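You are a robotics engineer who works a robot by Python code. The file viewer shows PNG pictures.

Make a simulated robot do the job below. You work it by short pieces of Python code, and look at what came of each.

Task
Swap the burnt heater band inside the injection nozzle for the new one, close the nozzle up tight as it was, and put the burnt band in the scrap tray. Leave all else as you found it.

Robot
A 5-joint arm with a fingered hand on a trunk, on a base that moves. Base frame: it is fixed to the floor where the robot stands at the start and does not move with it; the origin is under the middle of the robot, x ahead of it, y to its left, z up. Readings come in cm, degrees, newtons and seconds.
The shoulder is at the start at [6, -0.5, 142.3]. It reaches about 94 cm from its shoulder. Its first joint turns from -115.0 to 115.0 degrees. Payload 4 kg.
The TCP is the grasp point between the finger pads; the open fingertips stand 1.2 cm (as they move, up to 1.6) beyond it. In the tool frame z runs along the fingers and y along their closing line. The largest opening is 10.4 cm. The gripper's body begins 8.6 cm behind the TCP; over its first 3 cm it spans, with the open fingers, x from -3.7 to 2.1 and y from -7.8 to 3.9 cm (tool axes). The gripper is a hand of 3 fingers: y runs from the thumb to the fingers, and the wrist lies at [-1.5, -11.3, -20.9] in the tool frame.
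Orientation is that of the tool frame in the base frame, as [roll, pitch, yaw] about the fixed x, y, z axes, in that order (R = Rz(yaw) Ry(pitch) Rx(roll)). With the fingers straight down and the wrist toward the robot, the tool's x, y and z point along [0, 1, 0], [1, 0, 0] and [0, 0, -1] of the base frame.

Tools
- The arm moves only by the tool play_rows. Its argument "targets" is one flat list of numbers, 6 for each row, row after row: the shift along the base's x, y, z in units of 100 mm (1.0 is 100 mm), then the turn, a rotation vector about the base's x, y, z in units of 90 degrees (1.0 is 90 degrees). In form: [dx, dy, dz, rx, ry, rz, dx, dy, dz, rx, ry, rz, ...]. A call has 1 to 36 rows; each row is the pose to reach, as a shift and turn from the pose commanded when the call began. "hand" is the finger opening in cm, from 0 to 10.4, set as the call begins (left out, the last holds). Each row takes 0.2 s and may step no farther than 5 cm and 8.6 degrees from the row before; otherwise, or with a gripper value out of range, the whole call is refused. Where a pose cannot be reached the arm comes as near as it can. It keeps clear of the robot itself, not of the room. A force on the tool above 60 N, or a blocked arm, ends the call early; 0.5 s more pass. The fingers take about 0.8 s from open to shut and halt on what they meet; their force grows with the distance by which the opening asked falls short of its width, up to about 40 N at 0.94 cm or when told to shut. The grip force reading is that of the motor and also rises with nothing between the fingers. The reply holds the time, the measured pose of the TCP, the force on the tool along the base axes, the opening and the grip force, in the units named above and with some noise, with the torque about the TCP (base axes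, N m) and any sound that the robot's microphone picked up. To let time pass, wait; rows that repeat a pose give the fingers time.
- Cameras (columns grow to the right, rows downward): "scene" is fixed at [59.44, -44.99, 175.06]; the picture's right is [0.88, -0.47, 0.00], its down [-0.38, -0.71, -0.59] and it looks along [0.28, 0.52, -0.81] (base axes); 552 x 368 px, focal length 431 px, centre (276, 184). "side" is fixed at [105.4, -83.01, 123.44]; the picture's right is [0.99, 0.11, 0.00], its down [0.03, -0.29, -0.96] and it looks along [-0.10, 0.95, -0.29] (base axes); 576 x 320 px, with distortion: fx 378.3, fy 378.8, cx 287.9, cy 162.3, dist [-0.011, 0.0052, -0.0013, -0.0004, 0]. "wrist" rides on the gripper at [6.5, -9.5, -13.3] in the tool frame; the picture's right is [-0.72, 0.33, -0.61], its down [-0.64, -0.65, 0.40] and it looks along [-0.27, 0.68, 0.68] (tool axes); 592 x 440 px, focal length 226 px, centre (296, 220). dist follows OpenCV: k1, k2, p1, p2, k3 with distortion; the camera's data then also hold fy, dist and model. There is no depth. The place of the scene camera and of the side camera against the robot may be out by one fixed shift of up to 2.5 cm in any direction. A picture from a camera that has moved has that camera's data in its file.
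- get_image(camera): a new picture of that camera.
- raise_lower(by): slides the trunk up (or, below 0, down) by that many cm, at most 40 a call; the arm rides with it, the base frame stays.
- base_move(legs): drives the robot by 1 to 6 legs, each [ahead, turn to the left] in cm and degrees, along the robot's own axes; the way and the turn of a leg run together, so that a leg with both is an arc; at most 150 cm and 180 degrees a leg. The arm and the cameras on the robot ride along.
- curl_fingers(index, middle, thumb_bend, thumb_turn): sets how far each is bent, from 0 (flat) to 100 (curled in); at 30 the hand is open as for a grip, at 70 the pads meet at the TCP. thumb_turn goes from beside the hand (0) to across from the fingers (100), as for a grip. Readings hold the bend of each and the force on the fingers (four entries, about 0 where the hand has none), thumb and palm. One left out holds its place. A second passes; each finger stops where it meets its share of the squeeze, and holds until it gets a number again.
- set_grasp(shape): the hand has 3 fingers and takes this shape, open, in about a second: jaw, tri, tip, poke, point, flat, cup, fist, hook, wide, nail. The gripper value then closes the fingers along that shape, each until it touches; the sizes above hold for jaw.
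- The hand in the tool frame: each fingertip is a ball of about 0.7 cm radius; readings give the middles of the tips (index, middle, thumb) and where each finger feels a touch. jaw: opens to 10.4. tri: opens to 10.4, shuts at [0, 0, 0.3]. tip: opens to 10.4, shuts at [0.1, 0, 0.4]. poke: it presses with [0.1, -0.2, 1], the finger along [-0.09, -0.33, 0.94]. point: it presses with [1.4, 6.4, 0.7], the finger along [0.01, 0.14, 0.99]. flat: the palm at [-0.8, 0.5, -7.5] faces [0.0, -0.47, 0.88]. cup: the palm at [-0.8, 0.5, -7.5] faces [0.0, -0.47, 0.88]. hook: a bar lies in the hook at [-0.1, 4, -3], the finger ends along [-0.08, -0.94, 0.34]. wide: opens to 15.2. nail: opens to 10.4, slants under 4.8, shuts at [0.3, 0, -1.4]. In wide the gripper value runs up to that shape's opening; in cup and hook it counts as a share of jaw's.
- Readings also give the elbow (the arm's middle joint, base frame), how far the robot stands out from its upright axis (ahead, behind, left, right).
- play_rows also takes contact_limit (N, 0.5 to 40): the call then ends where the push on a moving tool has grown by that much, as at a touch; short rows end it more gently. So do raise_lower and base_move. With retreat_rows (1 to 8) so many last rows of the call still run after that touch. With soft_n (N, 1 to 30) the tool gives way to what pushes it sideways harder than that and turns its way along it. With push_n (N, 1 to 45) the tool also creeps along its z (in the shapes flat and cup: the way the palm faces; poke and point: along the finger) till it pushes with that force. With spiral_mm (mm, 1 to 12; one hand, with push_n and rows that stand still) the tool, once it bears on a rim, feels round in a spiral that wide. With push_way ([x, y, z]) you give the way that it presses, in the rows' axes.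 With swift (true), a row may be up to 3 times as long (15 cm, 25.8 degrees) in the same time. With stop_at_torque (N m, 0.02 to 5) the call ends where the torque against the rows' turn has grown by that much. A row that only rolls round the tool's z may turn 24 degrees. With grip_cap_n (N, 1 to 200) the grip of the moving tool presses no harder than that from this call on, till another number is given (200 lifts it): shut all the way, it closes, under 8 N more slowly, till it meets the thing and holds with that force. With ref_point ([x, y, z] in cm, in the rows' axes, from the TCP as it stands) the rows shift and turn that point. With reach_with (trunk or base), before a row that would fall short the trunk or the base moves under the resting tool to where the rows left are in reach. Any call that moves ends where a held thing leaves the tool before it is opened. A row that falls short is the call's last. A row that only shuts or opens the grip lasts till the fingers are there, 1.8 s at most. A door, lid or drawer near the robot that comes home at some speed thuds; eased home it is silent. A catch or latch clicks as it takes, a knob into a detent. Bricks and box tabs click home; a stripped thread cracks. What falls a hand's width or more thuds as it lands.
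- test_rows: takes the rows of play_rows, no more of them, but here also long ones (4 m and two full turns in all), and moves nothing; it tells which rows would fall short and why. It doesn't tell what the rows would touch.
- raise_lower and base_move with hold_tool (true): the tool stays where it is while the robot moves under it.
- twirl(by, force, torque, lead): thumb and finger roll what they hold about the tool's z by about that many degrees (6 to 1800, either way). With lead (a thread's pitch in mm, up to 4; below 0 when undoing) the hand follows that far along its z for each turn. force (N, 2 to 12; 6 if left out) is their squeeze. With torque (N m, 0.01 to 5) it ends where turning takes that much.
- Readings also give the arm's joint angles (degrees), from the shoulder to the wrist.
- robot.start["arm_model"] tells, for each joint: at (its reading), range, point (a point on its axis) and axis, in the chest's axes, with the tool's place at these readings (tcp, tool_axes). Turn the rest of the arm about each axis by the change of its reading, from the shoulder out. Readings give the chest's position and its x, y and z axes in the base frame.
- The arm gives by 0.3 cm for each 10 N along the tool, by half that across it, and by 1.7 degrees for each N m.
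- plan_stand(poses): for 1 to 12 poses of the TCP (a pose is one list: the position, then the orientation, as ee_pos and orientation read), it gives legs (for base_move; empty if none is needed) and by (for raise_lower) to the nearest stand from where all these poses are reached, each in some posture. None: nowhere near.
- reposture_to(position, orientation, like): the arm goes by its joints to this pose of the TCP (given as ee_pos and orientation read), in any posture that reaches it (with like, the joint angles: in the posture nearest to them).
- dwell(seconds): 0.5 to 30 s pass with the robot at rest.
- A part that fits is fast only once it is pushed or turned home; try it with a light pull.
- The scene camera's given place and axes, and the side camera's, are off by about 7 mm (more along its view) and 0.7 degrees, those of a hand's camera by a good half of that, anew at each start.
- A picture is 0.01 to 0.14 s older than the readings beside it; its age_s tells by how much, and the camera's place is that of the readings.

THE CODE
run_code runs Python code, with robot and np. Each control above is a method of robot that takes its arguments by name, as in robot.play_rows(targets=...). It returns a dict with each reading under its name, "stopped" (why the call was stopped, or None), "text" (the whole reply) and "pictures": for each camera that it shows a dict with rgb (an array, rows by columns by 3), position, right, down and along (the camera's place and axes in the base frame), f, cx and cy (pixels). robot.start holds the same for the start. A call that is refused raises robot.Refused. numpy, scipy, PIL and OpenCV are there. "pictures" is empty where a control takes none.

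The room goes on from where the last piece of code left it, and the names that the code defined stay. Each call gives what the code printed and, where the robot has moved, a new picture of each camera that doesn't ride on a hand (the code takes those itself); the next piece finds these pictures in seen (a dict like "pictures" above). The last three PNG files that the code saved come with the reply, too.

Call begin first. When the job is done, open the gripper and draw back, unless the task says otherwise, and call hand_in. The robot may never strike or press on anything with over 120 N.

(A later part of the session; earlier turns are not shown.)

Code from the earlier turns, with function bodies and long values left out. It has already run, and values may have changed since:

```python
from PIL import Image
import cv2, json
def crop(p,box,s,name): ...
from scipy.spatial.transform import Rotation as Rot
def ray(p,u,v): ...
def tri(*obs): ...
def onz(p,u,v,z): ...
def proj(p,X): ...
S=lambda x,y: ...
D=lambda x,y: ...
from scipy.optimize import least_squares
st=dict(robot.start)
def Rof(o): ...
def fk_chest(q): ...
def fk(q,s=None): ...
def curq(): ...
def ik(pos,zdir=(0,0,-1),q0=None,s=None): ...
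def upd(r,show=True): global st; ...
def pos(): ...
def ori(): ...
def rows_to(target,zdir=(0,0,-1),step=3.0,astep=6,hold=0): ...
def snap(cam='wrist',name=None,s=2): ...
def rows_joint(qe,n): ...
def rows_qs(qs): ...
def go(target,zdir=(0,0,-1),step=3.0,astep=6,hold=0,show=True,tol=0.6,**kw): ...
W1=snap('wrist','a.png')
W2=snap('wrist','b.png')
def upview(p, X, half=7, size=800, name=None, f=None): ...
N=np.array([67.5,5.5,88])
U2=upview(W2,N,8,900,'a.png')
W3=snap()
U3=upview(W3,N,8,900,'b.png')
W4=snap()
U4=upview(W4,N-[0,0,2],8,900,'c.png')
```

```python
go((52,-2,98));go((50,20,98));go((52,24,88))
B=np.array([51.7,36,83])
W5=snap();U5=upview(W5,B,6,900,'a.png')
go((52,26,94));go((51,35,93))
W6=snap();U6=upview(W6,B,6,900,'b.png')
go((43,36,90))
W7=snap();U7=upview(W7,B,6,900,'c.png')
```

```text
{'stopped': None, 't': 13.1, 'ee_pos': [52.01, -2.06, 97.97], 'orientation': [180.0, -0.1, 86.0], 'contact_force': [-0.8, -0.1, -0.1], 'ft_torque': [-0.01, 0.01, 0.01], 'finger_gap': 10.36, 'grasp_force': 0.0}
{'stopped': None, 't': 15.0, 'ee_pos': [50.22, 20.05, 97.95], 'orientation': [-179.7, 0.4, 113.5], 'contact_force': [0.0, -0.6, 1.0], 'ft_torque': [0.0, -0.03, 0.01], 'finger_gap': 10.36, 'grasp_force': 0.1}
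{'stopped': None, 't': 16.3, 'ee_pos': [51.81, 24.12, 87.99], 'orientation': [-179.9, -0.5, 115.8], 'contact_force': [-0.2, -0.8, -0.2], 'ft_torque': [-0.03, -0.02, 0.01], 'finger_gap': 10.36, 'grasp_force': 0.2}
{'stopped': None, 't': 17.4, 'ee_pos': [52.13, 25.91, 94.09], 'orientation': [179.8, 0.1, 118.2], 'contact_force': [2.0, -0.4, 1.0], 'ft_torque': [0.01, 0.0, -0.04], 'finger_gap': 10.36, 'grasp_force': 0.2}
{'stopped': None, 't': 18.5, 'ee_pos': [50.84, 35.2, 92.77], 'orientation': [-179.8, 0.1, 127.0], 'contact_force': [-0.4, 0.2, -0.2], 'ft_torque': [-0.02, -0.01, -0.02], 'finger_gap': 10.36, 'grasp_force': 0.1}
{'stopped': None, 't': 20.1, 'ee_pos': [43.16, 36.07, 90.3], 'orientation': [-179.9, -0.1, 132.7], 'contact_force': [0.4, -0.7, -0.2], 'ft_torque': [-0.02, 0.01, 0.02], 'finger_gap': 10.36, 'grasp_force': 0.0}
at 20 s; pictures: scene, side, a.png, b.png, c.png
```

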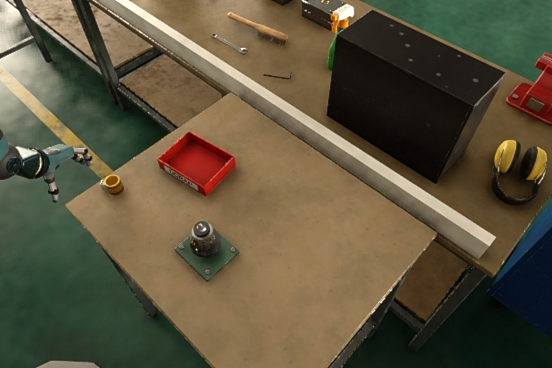

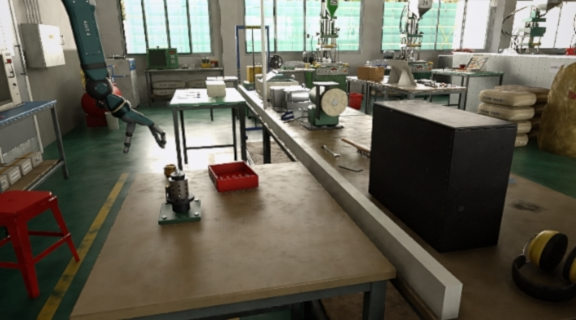

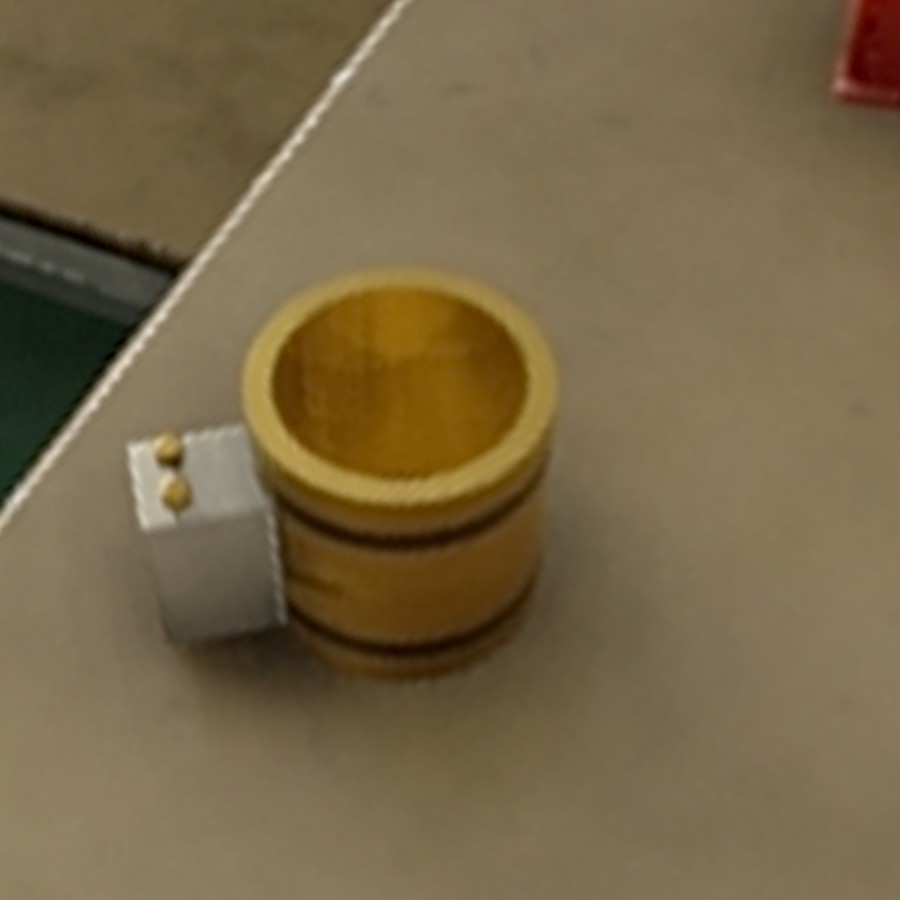

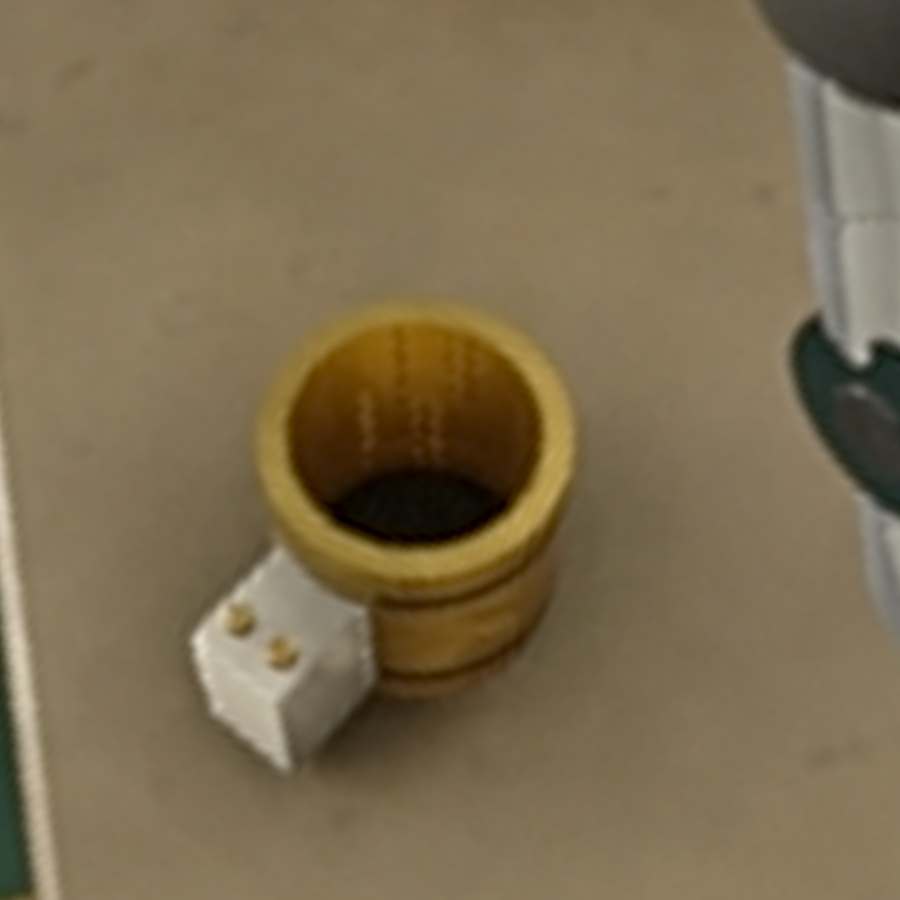

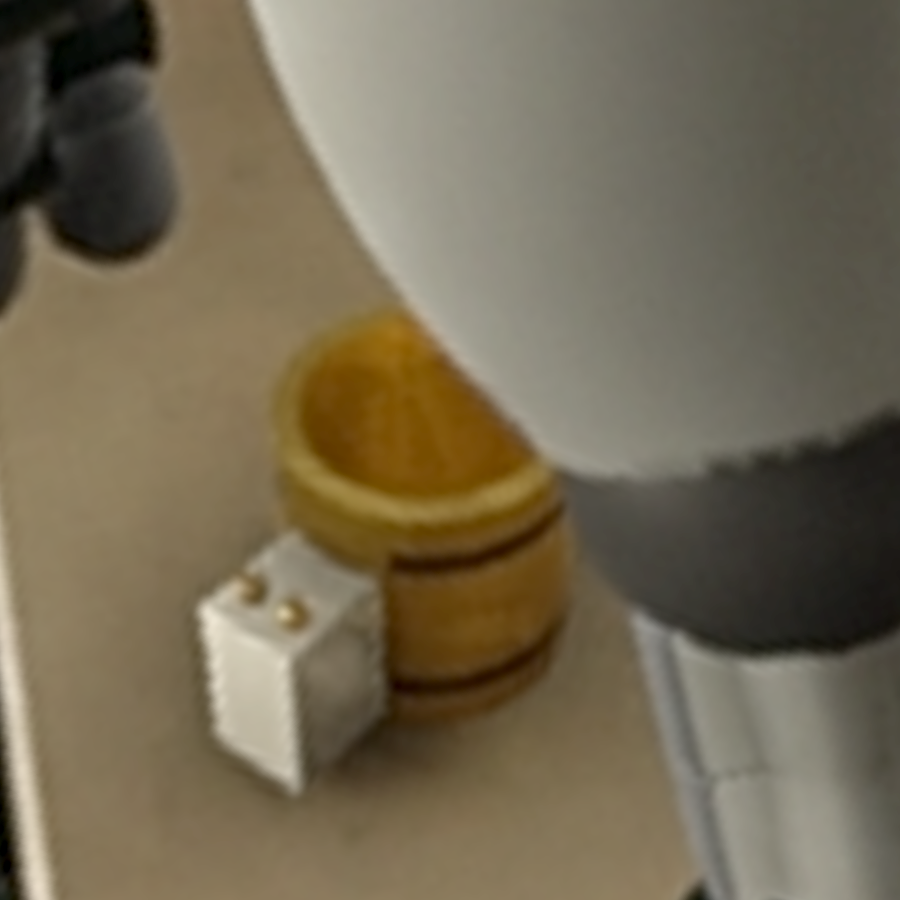

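```python
print('goldL',tri((U5,167,449),(U6,238,618),(U7,249,587)))
print('goldR',tri((U5,176,493),(U6,281,652),(U7,290,612)))
print('TL',tri((U5,128,443),(U6,190,642),(U7,198,606)))
print('TR',tri((U5,143,531),(U6,273,706),(U7,293,655)))
print('BR',tri((U5,170,643),(U6,290,772),(U7,299,793)))
print('inner TR',tri((U5,272,510),(U6,368,612),(U7,381,583)))
print('ctr',tri((U5,401,383),(U6,416,435)))
def circfit(p,pts,z):
    X=np.array([onz(p,u,v,z)[:2] for u,v in pts])
    r=least_squares(lambda c:np.linalg.norm(X-c[:2],axis=1)-c[2],np.r_[X.mean(0),1]);return r.x.round(2),np.abs(r.fun).max().round(2)
for z in (84,84.5,85):
    print(z,circfit(U5,[(272,380),(400,288),(529,378),(400,479)],z),circfit(U6,[(289,433),(415,322),(543,432),(416,546)],z),circfit(U5,[(243,385),(400,267),(557,383),(400,504)],z),circfit(U6,[(257,440),(415,299),(576,435),(416,578)],z))
print('nut')
for z in (91,91.3,91.6):
    print(z,circfit(U3,[(152,312),(402,305),(275,385),(345,238),(205,248)],z),circfit(U4,[(168,185),(411,178),(290,220),(345,136),(215,143)],z),circfit(U2,[(229,455),(466,455),(347,352),(347,557)],z))
print('shroud')
for z in (89.8,90.1,90.4):
    print(z,circfit(U3,[(132,375),(436,365),(280,471),(190,452),(380,446)],z),circfit(U4,[(139,255),(443,240),(290,305),(200,296),(390,289)],z),circfit(U2,[(199,495),(501,495),(350,627),(250,595)],z))
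def drawtips(p,name,s=3):
    im=cv2.resize(np.ascontiguousarray(p['rgb']),None,fx=s,fy=s,interpolation=cv2.INTER_CUBIC)
    for t in st['fingertips']:
        X=pos()+ori()@np.array(t);uv=proj(p,X)*s;rr=0.7*p['f']/((X-p['position'])@p['along'])*s
        cv2.circle(im,tuple(int(x) for x in uv),int(rr),(255,0,0),1)
    Image.fromarray(im[160*s:400*s,200*s:440*s]).save(name)
drawtips(W7,'a.png',4)
```

```text
goldL (array([48.8 , 38.32, 83.51]), [0.11, 0.03, 0.12])
goldR (array([48.43, 37.74, 83.48]), [0.09, 0.03, 0.08])
TL (array([48.55, 38.9 , 83.34]), [0.14, 0.08, 0.09])
TR (array([47.78, 37.67, 83.4 ]), [0.07, 0.11, 0.11])
BR (array([47.86, 37.74, 80.58]), [0.13, 0.04, 0.14])
inner TR (array([49.14, 36.73, 83.32]), [0.1, 0.04, 0.11])
ctr (array([51.13, 36.36, 84.49]), [0.04, 0.04])
84 (array([51.54, 36.73,  1.67]), np.float64(0.01)) (array([51.41, 36.41,  1.63]), np.float64(0.0)) (array([51.54, 36.73,  2.05]), np.float64(0.01)) (array([51.37, 36.39,  2.04]), np.float64(0.01))
84.5 (array([51.22, 36.41,  1.62]), np.float64(0.0)) (array([51.14, 36.37,  1.6 ]), np.float64(0.0)) (array([51.22, 36.42,  1.99]), np.float64(0.01)) (array([51.1 , 36.36,  1.99]), np.float64(0.01))
85 (array([50.91, 36.09,  1.57]), np.float64(0.01)) (array([50.87, 36.33,  1.56]), np.float64(0.0)) (array([50.91, 36.1 ,  1.94]), np.float64(0.01)) (array([50.84, 36.32,  1.94]), np.float64(0.01))
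nut
91 (array([67.06,  8.25,  1.97]), np.float64(0.02)) (array([67.72,  8.14,  1.98]), np.float64(0.03)) (array([66.43,  7.66,  1.85]), np.float64(0.01))
91.3 (array([66.73,  8.06,  1.91]), np.float64(0.02)) (array([66.93,  7.99,  1.91]), np.float64(0.03)) (array([66.26,  7.71,  1.82]), np.float64(0.01))
91.6 (array([66.4 ,  7.87,  1.86]), np.float64(0.02)) (array([66.16,  7.82,  1.84]), np.float64(0.03)) (array([66.08,  7.76,  1.79]), np.float64(0.01))
shroud
89.8 (array([67.02,  8.21,  2.53]), np.float64(0.06)) (array([67.79,  8.17,  2.53]), np.float64(0.04)) (array([66.44,  7.68,  2.44]), np.float64(0.02))
90.1 (array([66.73,  8.04,  2.46]), np.float64(0.06)) (array([67.1 ,  8.03,  2.45]), np.float64(0.04)) (array([66.28,  7.73,  2.41]), np.float64(0.01))
90.4 (array([66.43,  7.86,  2.4 ]), np.float64(0.05)) (array([66.41,  7.88,  2.38]), np.float64(0.04)) (array([66.11,  7.78,  2.37]), np.float64(0.02))
at 20 s; pictures: a.png
```

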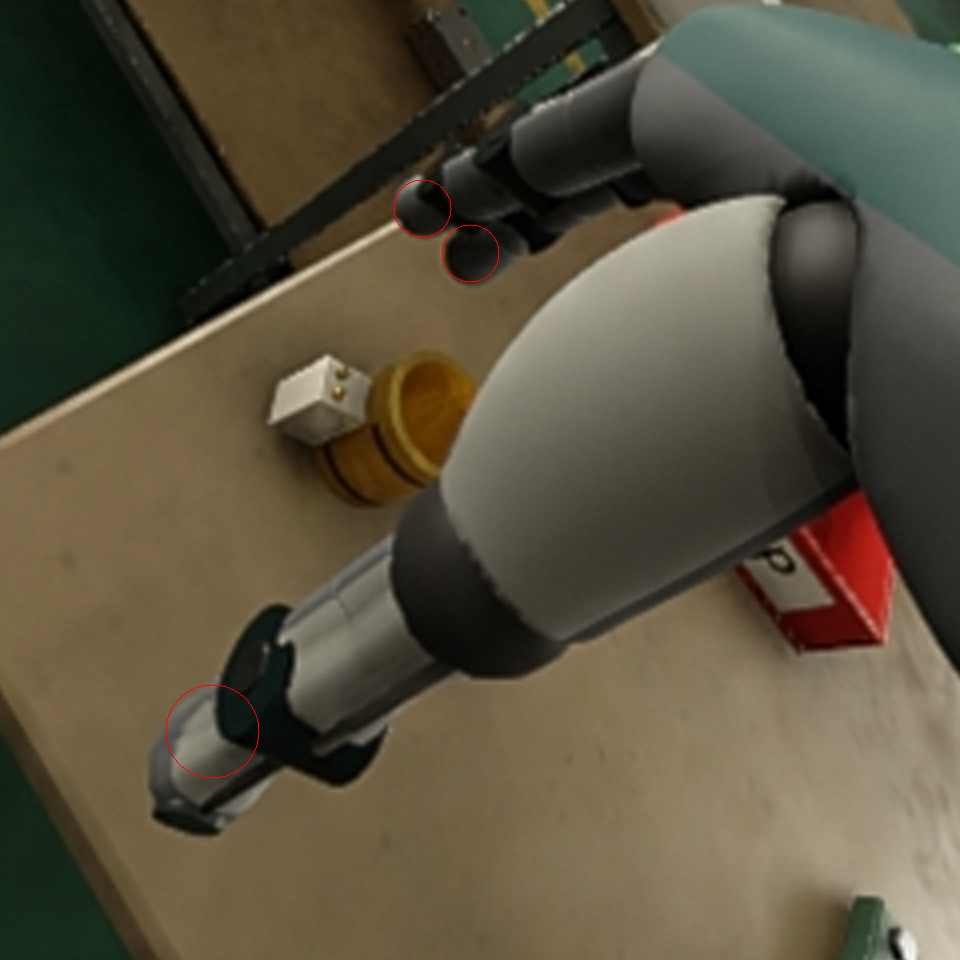

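```python
go((40,34,100))
def goq(qe,n=None,show=True):
    qe=np.array(qe,float);q0=curq()
    if n is None:
        n=1
        while True:
            ps=[fk(q0+(qe-q0)*i/n) for i in range(n+1)]
            if max(np.linalg.norm(a[0]-b[0]) for a,b in zip(ps,ps[1:]))<4 and max(np.degrees(Rot.from_matrix(a[1]@b[1].T).magnitude()) for a,b in zip(ps,ps[1:]))<7:break
            n+=1
    r=upd(robot.play_rows(targets=rows_joint(qe,n)[0]),show)
    if r['stopped'] or 'out of reach' in r['text']:print(r['text']);raise RuntimeError
    return r
go((32,28,104))
q=curq();print(q);q[0]=-80;goq(q)
F1=snap('wrist','a.png')
q[0]=0;goq(q);q[0]=45;goq(q)
F2=snap('wrist','b.png')
q[0]=95;goq(q)
F3=snap('wrist','c.png')
print(st['stands out'])
```

```text
{'stopped': None, 't': 22.1, 'ee_pos': [39.91, 33.82, 100.03], 'orientation': [179.7, 0.2, 133.6], 'contact_force': [0.1, 0.0, 0.5], 'ft_torque': [-0.01, -0.03, -0.01], 'finger_gap': 10.36, 'grasp_force': 0.2}
{'stopped': None, 't': 23.4, 'ee_pos': [32.17, 27.95, 103.79], 'orientation': [179.8, -0.1, 135.1], 'contact_force': [0.8, 0.6, -0.3], 'ft_torque': [0.0, 0.02, -0.03], 'finger_gap': 10.36, 'grasp_force': 0.1}
[-45.2  51.7 137.2 -46.1   0.2]
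{'stopped': None, 't': 25.7, 'ee_pos': [10.87, 37.86, 103.81], 'orientation': [180.0, -0.2, 170.2], 'contact_force': [0.1, 0.2, 0.4], 'ft_torque': [0.02, -0.01, 0.0], 'finger_gap': 10.36, 'grasp_force': 0.0}
{'stopped': None, 't': 29.7, 'ee_pos': [44.76, 0.79, 103.91], 'orientation': [179.8, 0.0, 89.8], 'contact_force': [-0.3, 0.6, -0.9], 'ft_torque': [-0.03, 0.02, -0.01], 'finger_gap': 10.36, 'grasp_force': 0.0}
{'stopped': None, 't': 31.8, 'ee_pos': [34.37, -26.52, 103.79], 'orientation': [179.7, -0.1, 44.8], 'contact_force': [-0.3, -0.2, -0.8], 'ft_torque': [0.03, -0.03, 0.0], 'finger_gap': 10.36, 'grasp_force': 0.1}
{'stopped': None, 't': 34.1, 'ee_pos': [4.12, -39.14, 104.06], 'orientation': [180.0, -0.1, -5.2], 'contact_force': [0.8, -0.1, -0.7], 'ft_torque': [0.0, -0.01, 0.0], 'finger_gap': 10.36, 'grasp_force': 0.0}
[28.6, 28.6, 32.6, 46.2]
at 34 s; pictures: scene, side, a.png, b.png, c.png
```

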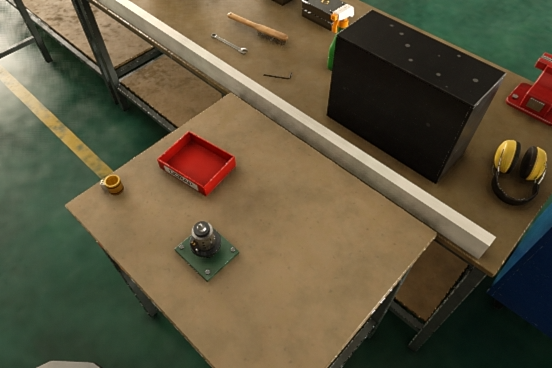

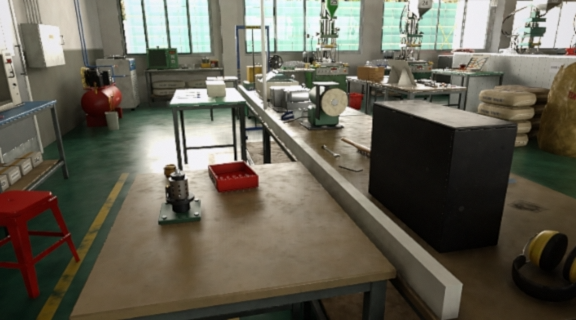

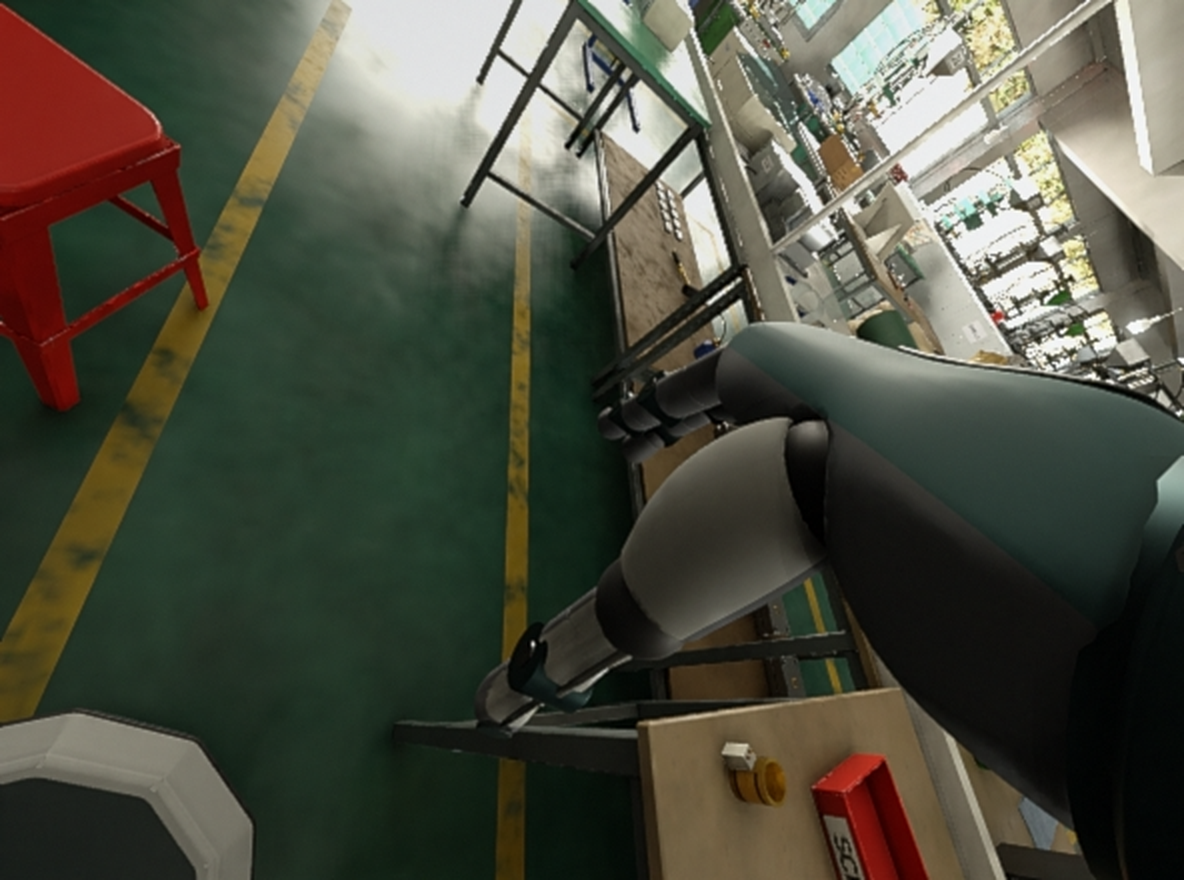

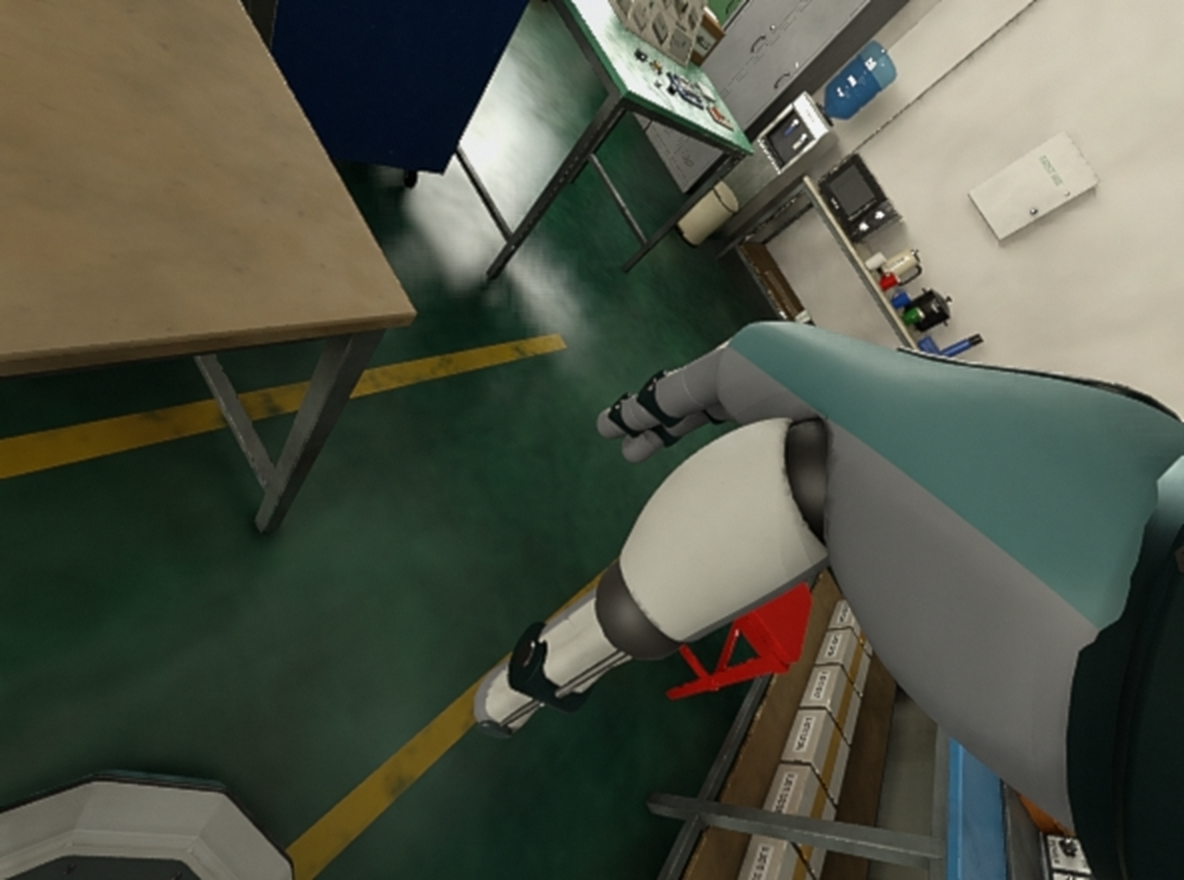

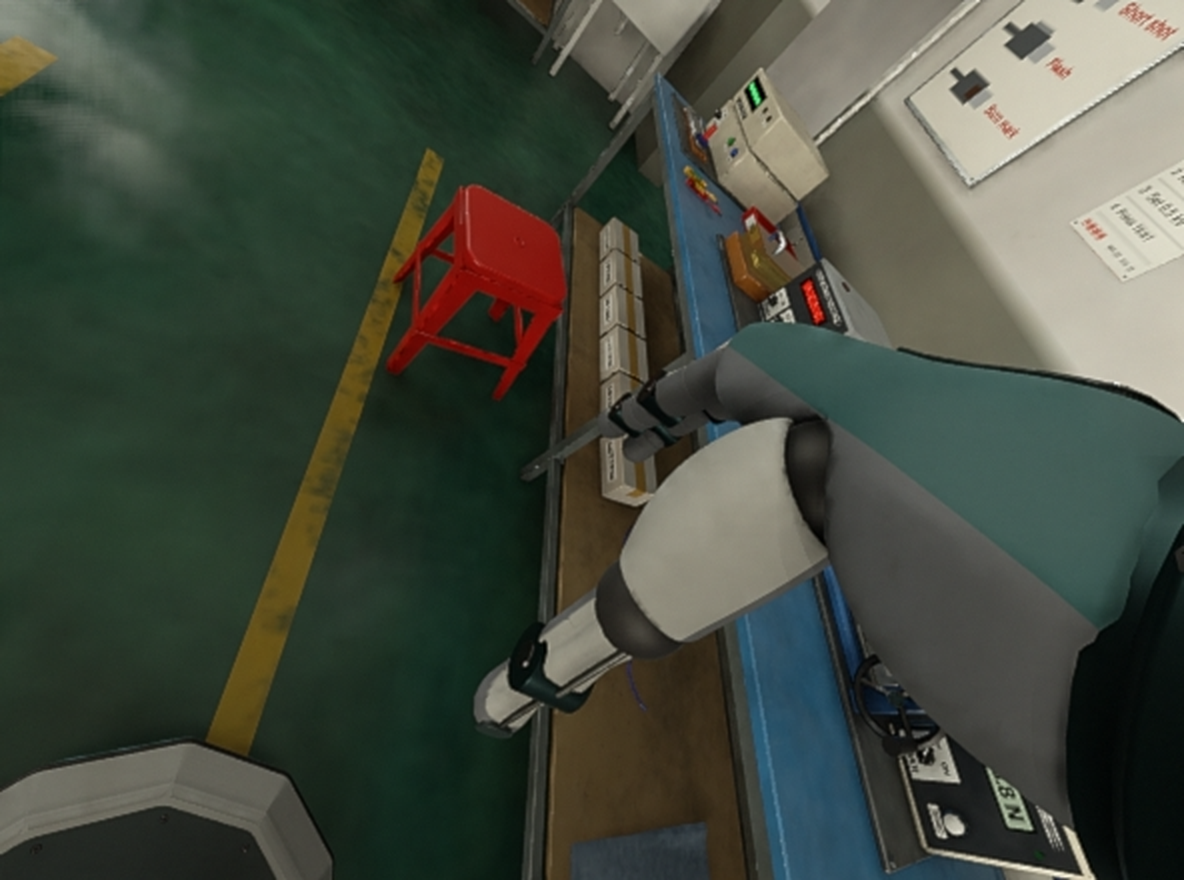

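```python
h=lambda p,u,v,z:onz(p,u/2,v/2,z)[:2]
print('stool L',h(F1,62,408,0),h(F1,203,308,0))
print('table leg FL',h(F1,396,735,0),'corner',h(F1,640,722,80.5))
print('table leg FR',h(F2,265,530,0),'corner',h(F2,415,313,80.5))
print('stool R',h(F3,392,372,0),h(F3,398,282,0),h(F3,497,398,0))
print('bench',h(F3,527,476,0),h(F2,650,803,0),h(F3,527,878,15),h(F3,548,500,15))
for z in (15,25):
  print('base',z,[h(F1,*a,z) for a in [(0,724),(76,709),(196,735),(255,820)]],[h(F2,*a,z) for a in [(0,815),(105,772),(222,784),(291,860)]],[h(F3,*a,z) for a in [(35,770),(190,738),(290,772),(335,860)]])
```

```text
stool L [-44.66  68.04] [-43.54 102.59]
table leg FL [40.31 34.44] corner [36.14 37.13]
table leg FR [ 63.55 -28.68] corner [ 62.72 -33.03]
stool R [  23.36 -115.86] [  40.17 -146.57] [  -6.33 -132.14]
bench [ -27.65 -113.  ] [ -27.69 -111.13] [-57.48 -24.43] [-31.4  -99.75]
base 15 [array([-14.59,  23.42]), array([-8.81, 26.65]), array([ 6.19, 27.01]), array([19.86, 18.99])] [array([27.41,  1.81]), array([28.13, -7.08]), array([ 20.97, -19.36]), array([  7.04, -27.13])] [array([ 21.49, -19.6 ]), array([  8.35, -27.45]), array([ -7.3 , -27.56]), array([-20.69, -19.45])]
base 25 [array([-12.86,  24.02]), array([-7.65, 26.94]), array([ 5.88, 27.26]), array([18.21, 20.03])] [array([27.89,  0.15]), array([28.54, -7.87]), array([ 22.09, -18.95]), array([  9.52, -25.96])] [array([ 20.51, -20.64]), array([  8.65, -27.72]), array([ -5.46, -27.82]), array([-17.54, -20.5 ])]
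at 34 s; pictures: none, as the robot has not moved
```

```python
def bm(legs,**kw):
    r=upd(robot.base_move(legs=legs,**kw));print(st['robot x, y, heading'],st['chest position'])
    if r['stopped']:print(r['text']);raise RuntimeError
    return r
r=bm([[0,97],[17.6,0]]);print(r['text'])
B=np.array([51.14,36.37,84.5])
q,R,e=ik(B,q0=curq());print(q,np.degrees(np.arctan2(R[1,1],R[0,1])),e)
```

```text
{'stopped': None, 't': 39.7, 'ee_pos': [36.05, 25.02, 103.86], 'orientation': [180.0, -0.1, 91.1], 'contact_force': [0.3, -1.3, 0.0], 'ft_torque': [0.01, 0.0, -0.01], 'finger_gap': 10.36, 'grasp_force': 0.0}
[-1.98, 16.59, 96.2] [-1.95, 16.7, 142.26]
t: 39.7
ee_pos: [36.05, 25.02, 103.86]
orientation: [180.0, -0.1, 91.1]
contact_force: [0.3, -1.3, 0.0]
ft_torque: [0.01, 0.0, -0.01]
finger_gap: 10.36
grasp_force: 0.0
shape: jaw
bend: [30.0, 30.0, 30.0, 97.0]
finger forces: [0.0, 0.0, 0.0, 0.1, 0.0, 0.0]
fingertips: [[0.59, 5.73, 0.26], [-1.12, 5.88, 0.41], [0.06, -5.91, 0.27]]
joint angles: [95.2, 51.6, 0.0, 137.1, 0.0, -45.7, -0.1]
elbow: [25.88, 23.31, 160.56]
trunk travel left (down, up): [-93.6, 5.4]
robot x, y, heading: [-1.98, 16.59, 96.2]
stands out: [28.6, 28.6, 32.6, 46.2]
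chest position: [-1.95, 16.7, 142.26]
chest axes: [[-0.1094, 0.994, 0.0014], [-0.994, -0.1094, 0.0001], [0.0002, -0.0014, 1.0]]
[ 83.60085289  88.15578951  81.49898513 -26.65366328  -0.13254901] 12.783148751417317 0.0005058996219993195
at 40 s; pictures: scene, side
```

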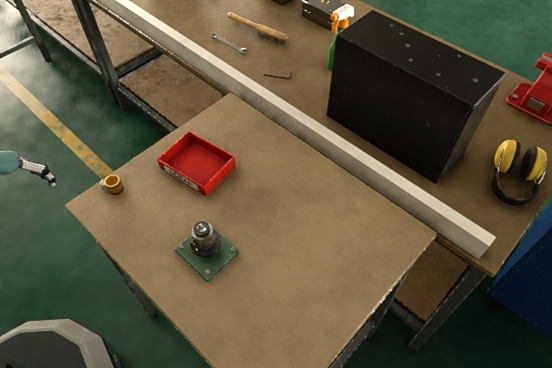

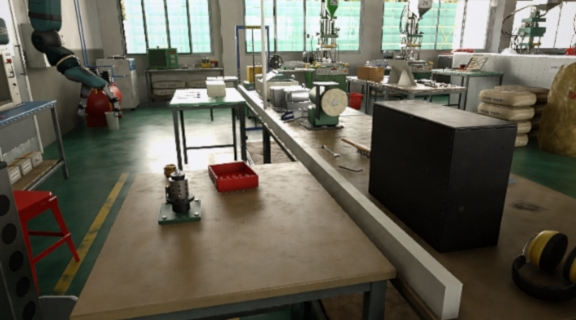

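```python
def ring(c,r,z,n=48):
    a=np.linspace(0,2*np.pi,n+1);return np.c_[c[0]+r*np.cos(a),c[1]+r*np.sin(a),np.full(n+1,z)]
def loc(c,yaw,pts):
    a=np.radians(yaw);M=np.array([[np.cos(a),-np.sin(a),0],[np.sin(a),np.cos(a),0],[0,0,1]]);return np.array(pts,float)@M.T+np.array(c)
def band_model(c,yaw): # c = bottom centre
    w=.72
    return [ring(c,2.0,c[2]+4),ring(c,1.6,c[2]+4),loc(c,yaw,[(1.9,w,2.85),(3.55,w,2.85),(3.55,-w,2.85),(1.9,-w,2.85)]),loc(c,yaw,[(3.55,w,2.85),(3.55,w,0),(3.55,-w,0),(3.55,-w,2.85)])]
def overlay(U,lines,name,col=(0,255,255),tips=False):
    im=U['rgb'].copy()
    for L in lines:
        uv=np.array([proj(U,X) for X in L]);cv2.polylines(im,[np.round(uv*8).astype(np.int32)],False,col,1,cv2.LINE_AA,3)
    if tips:
        for t in st['fingertips']:
            X=pos()+ori()@np.array(t);uv=proj(U,X);rr=0.7*U['f']/((X-U['position'])@U['along'])
            cv2.circle(im,tuple(int(x) for x in uv),int(rr),(255,0,0),1)
    Image.fromarray(im).save(name)
go((51.1,36.4,92))
upd(robot.play_rows(targets=[0]*12,hand=7.0))
go((51.1,36.4,88),hold=2)
W8=snap();U8=upview(W8,(51.1,36.4,84),6,900);overlay(U8,band_model((51.14,36.37,80.5),147.2),'a.png',tips=True)
print(st['fingertips'])
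```

```text
{'stopped': None, 't': 41.9, 'ee_pos': [51.02, 36.35, 91.96], 'orientation': [-180.0, 0.1, 102.8], 'contact_force': [-0.5, 0.2, 0.6], 'ft_torque': [0.03, 0.02, 0.0], 'finger_gap': 10.36, 'grasp_force': 0.0}
{'stopped': None, 't': 43.1, 'ee_pos': [51.03, 36.37, 91.97], 'orientation': [179.9, 0.1, 102.8], 'contact_force': [-0.6, 0.1, -0.3], 'ft_torque': [0.0, 0.0, -0.02], 'finger_gap': 6.82, 'grasp_force': 0.0}
{'stopped': None, 't': 44.0, 'ee_pos': [51.06, 36.5, 88.0], 'orientation': [179.9, 0.1, 102.8], 'contact_force': [0.3, 0.0, 1.4], 'ft_torque': [0.03, 0.01, 0.02], 'finger_gap': 6.82, 'grasp_force': 0.1}
[[0.65, 4.21, 0.49], [-1.14, 4.2, 0.45], [0.05, -4.29, 0.29]]
at 44 s; pictures: scene, side, a.png
```

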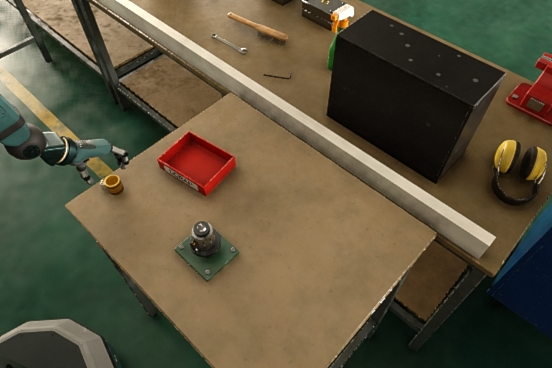

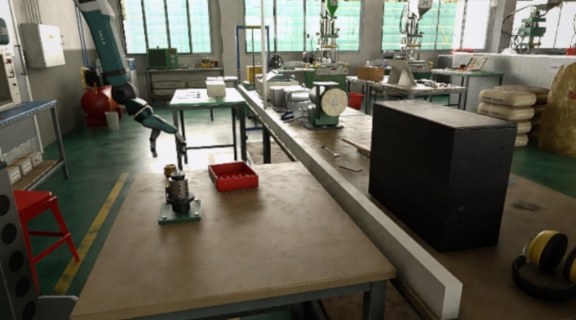

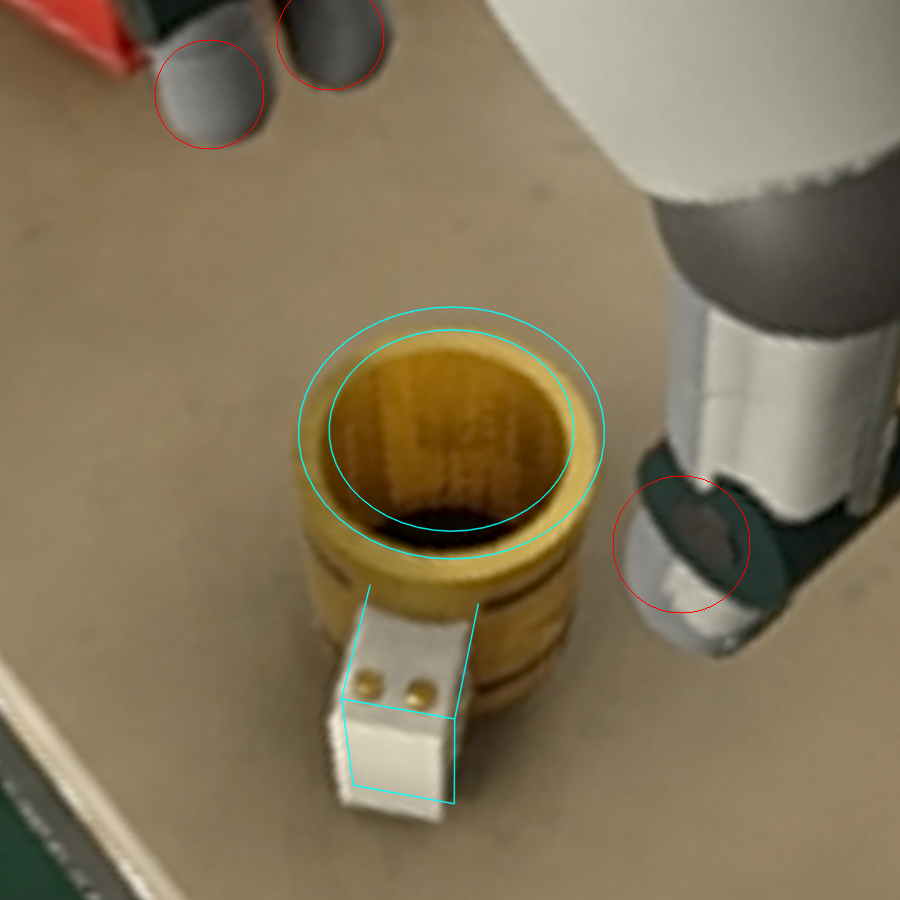

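```python
c,e=circfit(U8,[(322,449),(445,350),(568,449),(445,549)],84.5);print(c,e)
def toolyaw(): R=ori();return np.degrees(np.arctan2(R[1,1],R[0,1]))
def xy_off(dx,dy):
    a=np.radians(toolyaw());return np.array([-np.sin(a)*dx+np.cos(a)*dy,np.cos(a)*dx+np.sin(a)*dy])
t=c[:2]+xy_off(0.15,0)
go((*t,86.5));go((*t,83.8),step=1,hold=2,contact_limit=5)
W9=snap();U9=upview(W9,(*c[:2],83),6,900);overlay(U9,band_model((*c[:2],80.5),147.2),'a.png',tips=True)
```

```text
[50.88 36.56  1.58] 0.02
{'stopped': None, 't': 44.8, 'ee_pos': [50.9, 36.58, 86.58], 'orientation': [-179.9, -0.1, 102.8], 'contact_force': [0.7, 0.8, -0.8], 'ft_torque': [-0.02, 0.0, 0.0], 'finger_gap': 6.82, 'grasp_force': 0.1}
{'stopped': None, 't': 46.4, 'ee_pos': [50.9, 36.69, 83.74], 'orientation': [-179.9, -0.2, 102.8], 'contact_force': [0.6, 0.6, -0.5], 'ft_torque': [0.0, 0.0, 0.01], 'finger_gap': 6.82, 'grasp_force': 0.1}
at 46 s; pictures: scene, side, a.png
```

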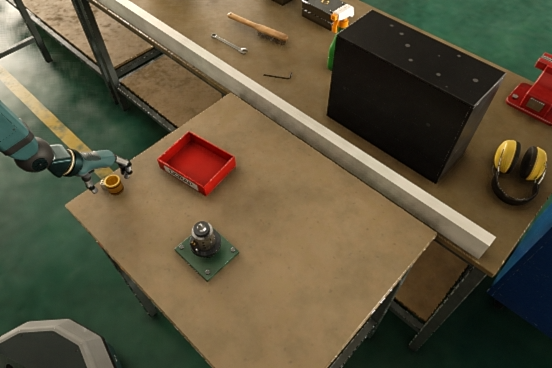

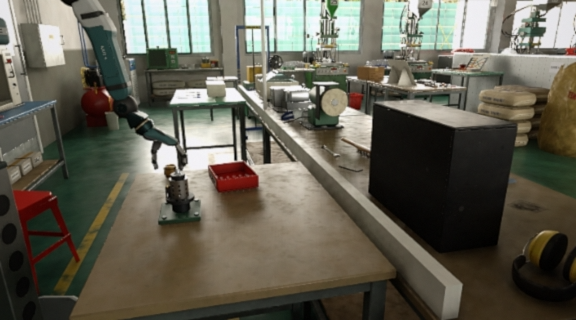

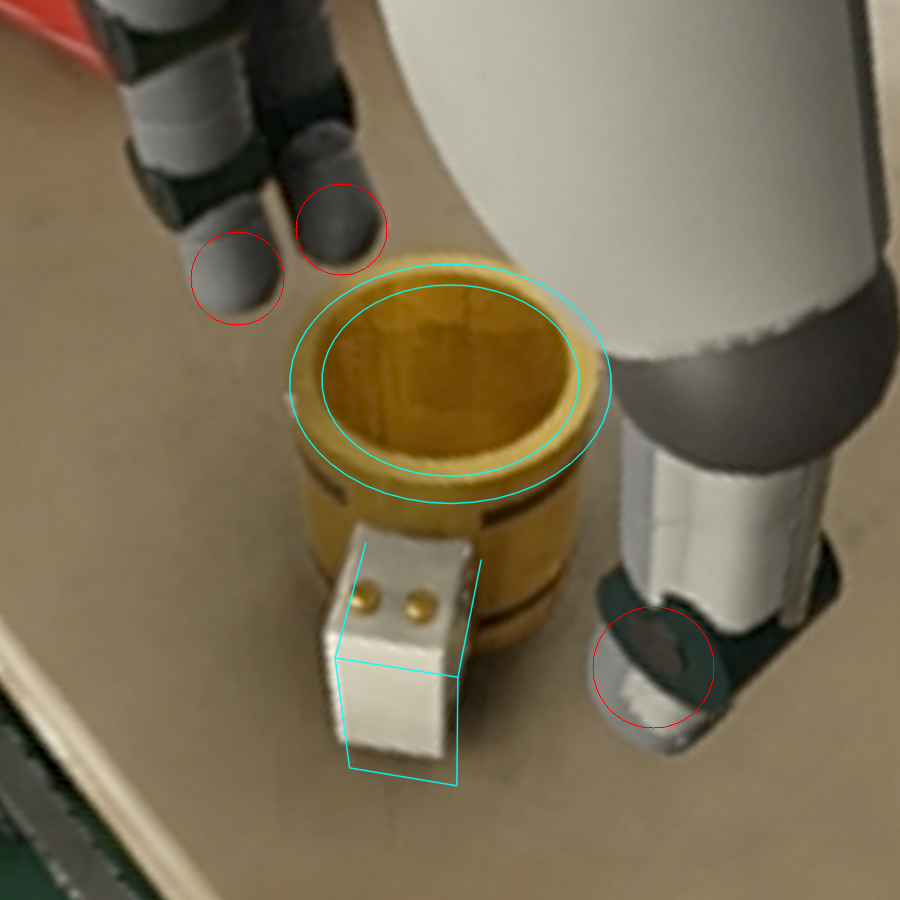

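```python
ps=[snap() for i in range(4)]
for p in ps: print(p['position'],p['along'],p['age_s'])
for i in range(4):
    r=upd(robot.dwell(seconds=0.5))
    print(ori().T@(ps[i]['position']-pos()), st['fingertips'])
print(W9['position'],W9['along'])
```

```text
[40.44 40.92 96.99] [ 0.7254 -0.1077 -0.6799] 0.038
[40.44 40.92 96.99] [ 0.7254 -0.1077 -0.6799] 0.038
[40.44 40.92 96.99] [ 0.7254 -0.1077 -0.6799] 0.038
[40.44 40.92 96.99] [ 0.7254 -0.1077 -0.6799] 0.038
{'stopped': None, 't': 46.9, 'ee_pos': [50.91, 36.69, 83.76], 'orientation': [-179.9, -0.2, 102.8], 'contact_force': [1.1, -0.3, -0.5], 'ft_torque': [-0.03, 0.03, -0.01], 'finger_gap': 6.82, 'grasp_force': 0.0}
[  6.49063659  -9.29570076 -13.19121996] [[0.65, 4.21, 0.49], [-1.14, 4.2, 0.45], [0.05, -4.29, 0.29]]
{'stopped': None, 't': 47.4, 'ee_pos': [50.91, 36.69, 83.76], 'orientation': [-179.9, -0.2, 102.8], 'contact_force': [-0.2, 0.6, 0.1], 'ft_torque': [0.03, -0.02, -0.02], 'finger_gap': 6.82, 'grasp_force': 0.1}
[  6.49063659  -9.29570076 -13.19121996] [[0.65, 4.21, 0.49], [-1.14, 4.2, 0.45], [0.05, -4.29, 0.29]]
{'stopped': None, 't': 48.0, 'ee_pos': [50.91, 36.69, 83.76], 'orientation': [-179.9, -0.2, 102.8], 'contact_force': [1.2, 0.6, -0.1], 'ft_torque': [-0.02, -0.02, 0.02], 'finger_gap': 6.82, 'grasp_force': 0.2}
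[  6.49063659  -9.29570076 -13.19121996] [[0.65, 4.21, 0.49], [-1.14, 4.2, 0.45], [0.05, -4.29, 0.29]]
{'stopped': None, 't': 48.5, 'ee_pos': [50.91, 36.69, 83.76], 'orientation': [-179.9, -0.2, 102.8], 'contact_force': [1.1, -0.5, 0.1], 'ft_torque': [0.01, 0.02, 0.02], 'finger_gap': 6.82, 'grasp_force': 0.1}
[  6.49063659  -9.29570076 -13.19121996] [[0.65, 4.21, 0.49], [-1.14, 4.2, 0.45], [0.05, -4.29, 0.29]]
[40.44 40.92 96.99] [ 0.7254 -0.1077 -0.6799]
at 48 s; pictures: scene, side
```

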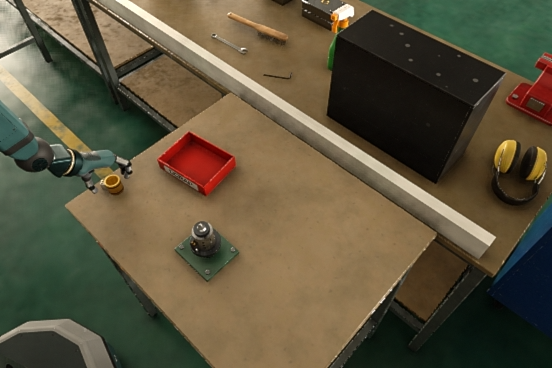

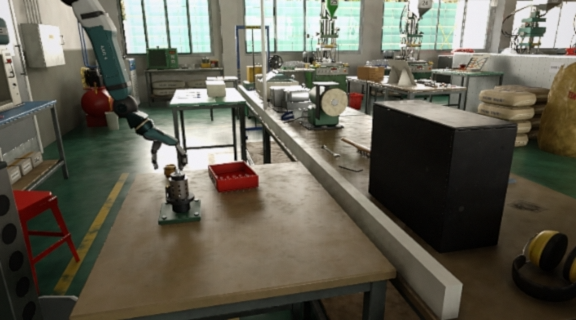

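```python
L=[(robot.start['pictures']['wrist'],[34.98, 2.93, 75.33],[123.0, -5.4, 93.5]),(W1,[49.9, 3.83, 98.87],[179.8, 0.1, 93.8]),(W2,[64.1, 5.14, 98.12],[-179.8, 0.0, 94.0]),(W3,[64.17, -5.9, 88.05],[179.9, -0.2, 82.8]),(W4,[53.8, -4.09, 86.54],[179.9, 0.2, 84.2]),(W5,[51.81, 24.12, 87.99],[-179.9, -0.5, 115.8]),(W6,[50.84, 35.2, 92.77],[-179.8, 0.1, 127.0]),(W7,[43.16, 36.07, 90.3],[-179.9, -0.1, 132.7]),(W8,[51.06, 36.5, 88.0],[179.9, 0.1, 102.8]),(W9,[50.9, 36.69, 83.74],[-179.9, -0.2, 102.8])]
for p,x,o in L:
    R=Rof(o);print((R.T@(p['position']-x)).round(2),(R.T@p['along']).round(3),(R.T@p['right']).round(3),p['age_s'])
print(fk(curq())[0],pos())
```

```text
[  6.49  -9.45 -13.17] [-0.271  0.686  0.676] [-0.718  0.323 -0.616] 0.042
[  6.62  -9.46 -13.35] [-0.267  0.683  0.68 ] [-0.719  0.328 -0.612] 0.032
[  6.5   -9.36 -13.41] [-0.27   0.684  0.678] [-0.72   0.324 -0.613] 0.038
[  6.33  -9.39 -13.39] [-0.269  0.684  0.678] [-0.719  0.326 -0.614] 0.017
[  6.53  -9.45 -13.23] [-0.269  0.684  0.678] [-0.72   0.325 -0.613] 0.039
[  6.41  -9.38 -13.31] [-0.27   0.683  0.679] [-0.719  0.326 -0.614] 0.042
[  6.38  -9.36 -13.31] [-0.271  0.684  0.677] [-0.719  0.324 -0.615] 0.036
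[  6.44  -9.45 -13.17] [-0.269  0.684  0.678] [-0.719  0.325 -0.614] 0.043
[  6.47  -9.47 -13.3 ] [-0.27   0.681  0.681] [-0.72   0.326 -0.612] 0.018
[  6.49  -9.29 -13.21] [-0.268  0.685  0.678] [-0.719  0.326 -0.613] 0.038
[50.9401172  36.871807   83.71607681] [50.91 36.69 83.76]
at 48 s; pictures: none, as the robot has not moved
```

```python
MP=np.mean([Rof(o).T@(p['position']-x) for p,x,o in L],0)
MR=Rot.from_matrix(np.array([Rof(o).T@np.array([p['right'],p['down'],p['along']]).T for p,x,o in L])).mean().as_matrix()
print(MP,MR)
def snap(cam='wrist',name=None,s=2):
    p=dict(robot.get_image(camera=cam)['pictures'][cam])
    if cam=='wrist':
        Rc=np.array([p['right'],p['down'],p['along']]).T
        Rt=Rot.from_matrix(np.array([Rc@MR.T,ori()])).mean().as_matrix()
        pt=0.5*(p['position']-Rt@MP+pos())
        p['tcp']=pt;p['R']=Rt;p['position']=pt+Rt@MP
        p['right'],p['down'],p['along']=(Rt@MR).T
        p['tips']=np.array(st['fingertips'])
    if name:
        im=Image.fromarray(p['rgb']);im.resize((im.width*s,im.height*s),Image.LANCZOS).save(name)
    return p
def hand(w,n=4,**kw):
    r=upd(robot.play_rows(targets=[0]*6*n,hand=w,**kw));print(st['fingertips'],st['finger forces'],[l for l in r['text'].split('\n') if 'touch' in l or 'sound' in l or 'hear' in l]);return r
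hand(4.8)
r=hand(0,n=8,grip_cap_n=7);print(r['text'])
W10=snap();U10=upview(W10,(*c[:2],83),6,900);overlay(U10,band_model((*c[:2],80.5),147.2),'a.png',tips=True)
```

```text
[  6.46462402  -9.40578818 -13.28528702] [[-0.71936    -0.64029223 -0.26934561]
 [ 0.32531018 -0.6531322   0.68380671]
 [-0.61375441  0.40428233  0.67813076]]
{'stopped': None, 't': 50.0, 'ee_pos': [50.91, 36.69, 83.76], 'orientation': [-179.9, -0.2, 102.8], 'contact_force': [0.1, 0.7, -0.4], 'ft_torque': [0.02, 0.04, -0.01], 'finger_gap': 4.72, 'grasp_force': 0.1}
[[0.65, 3.11, 0.36], [-1.1, 3.11, 0.4], [-0.03, -3.11, 0.28]] [0.0, 0.0, 0.0, 0.0, 0.0, 0.0] []
{'stopped': None, 't': 52.2, 'ee_pos': [50.91, 36.69, 83.74], 'orientation': [-179.9, -0.2, 102.8], 'contact_force': [1.0, -0.3, -0.2], 'ft_torque': [0.01, -0.02, 0.01], 'finger_gap': 3.42, 'grasp_force': 7.3}
[[0.59, 2.3, 0.36], [-1.1, 2.49, 0.42], [-0.01, -2.28, 0.31]] [2.7, 3.2, 0.0, 0.1, 6.1, 0.0] ['touch: [[0.46, 1.72, 0.44], [-1.05, 2.05, 0.42], [0.05, -1.85, 0.33]]']
t: 52.2
ee_pos: [50.91, 36.69, 83.74]
orientation: [-179.9, -0.2, 102.8]
contact_force: [1.0, -0.3, -0.2]
mean force: [0.11, 0.05, -0.01]
ft_torque: [0.01, -0.02, 0.01]
finger_gap: 3.42
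grasp_force: 7.3
shape: jaw
bend: [58.0, 56.0, 57.0, 100.0]
finger forces: [2.7, 3.2, 0.0, 0.1, 6.1, 0.0]
fingertips: [[0.59, 2.3, 0.36], [-1.1, 2.49, 0.42], [-0.01, -2.28, 0.31]]
touch: [[0.46, 1.72, 0.44], [-1.05, 2.05, 0.42], [0.05, -1.85, 0.33]]
joint angles: [83.2, 89.4, 0.0, 80.6, 0.0, -26.9, 0.3]
elbow: [30.32, 30.45, 139.04]
joints allow a turn about the tool's z of: [0.0, 0.0]
trunk travel left (down, up): [-93.6, 5.4]
robot x, y, heading: [-1.97, 16.58, 96.2]
stands out: [28.6, 28.6, 32.6, 61.0]
chest position: [-1.85, 16.92, 142.21]
chest axes: [[-0.1095, 0.994, 0.0], [-0.994, -0.1095, 0.0002], [0.0002, 0.0, 1.0]]
at 52 s; pictures: scene, side, a.png
```

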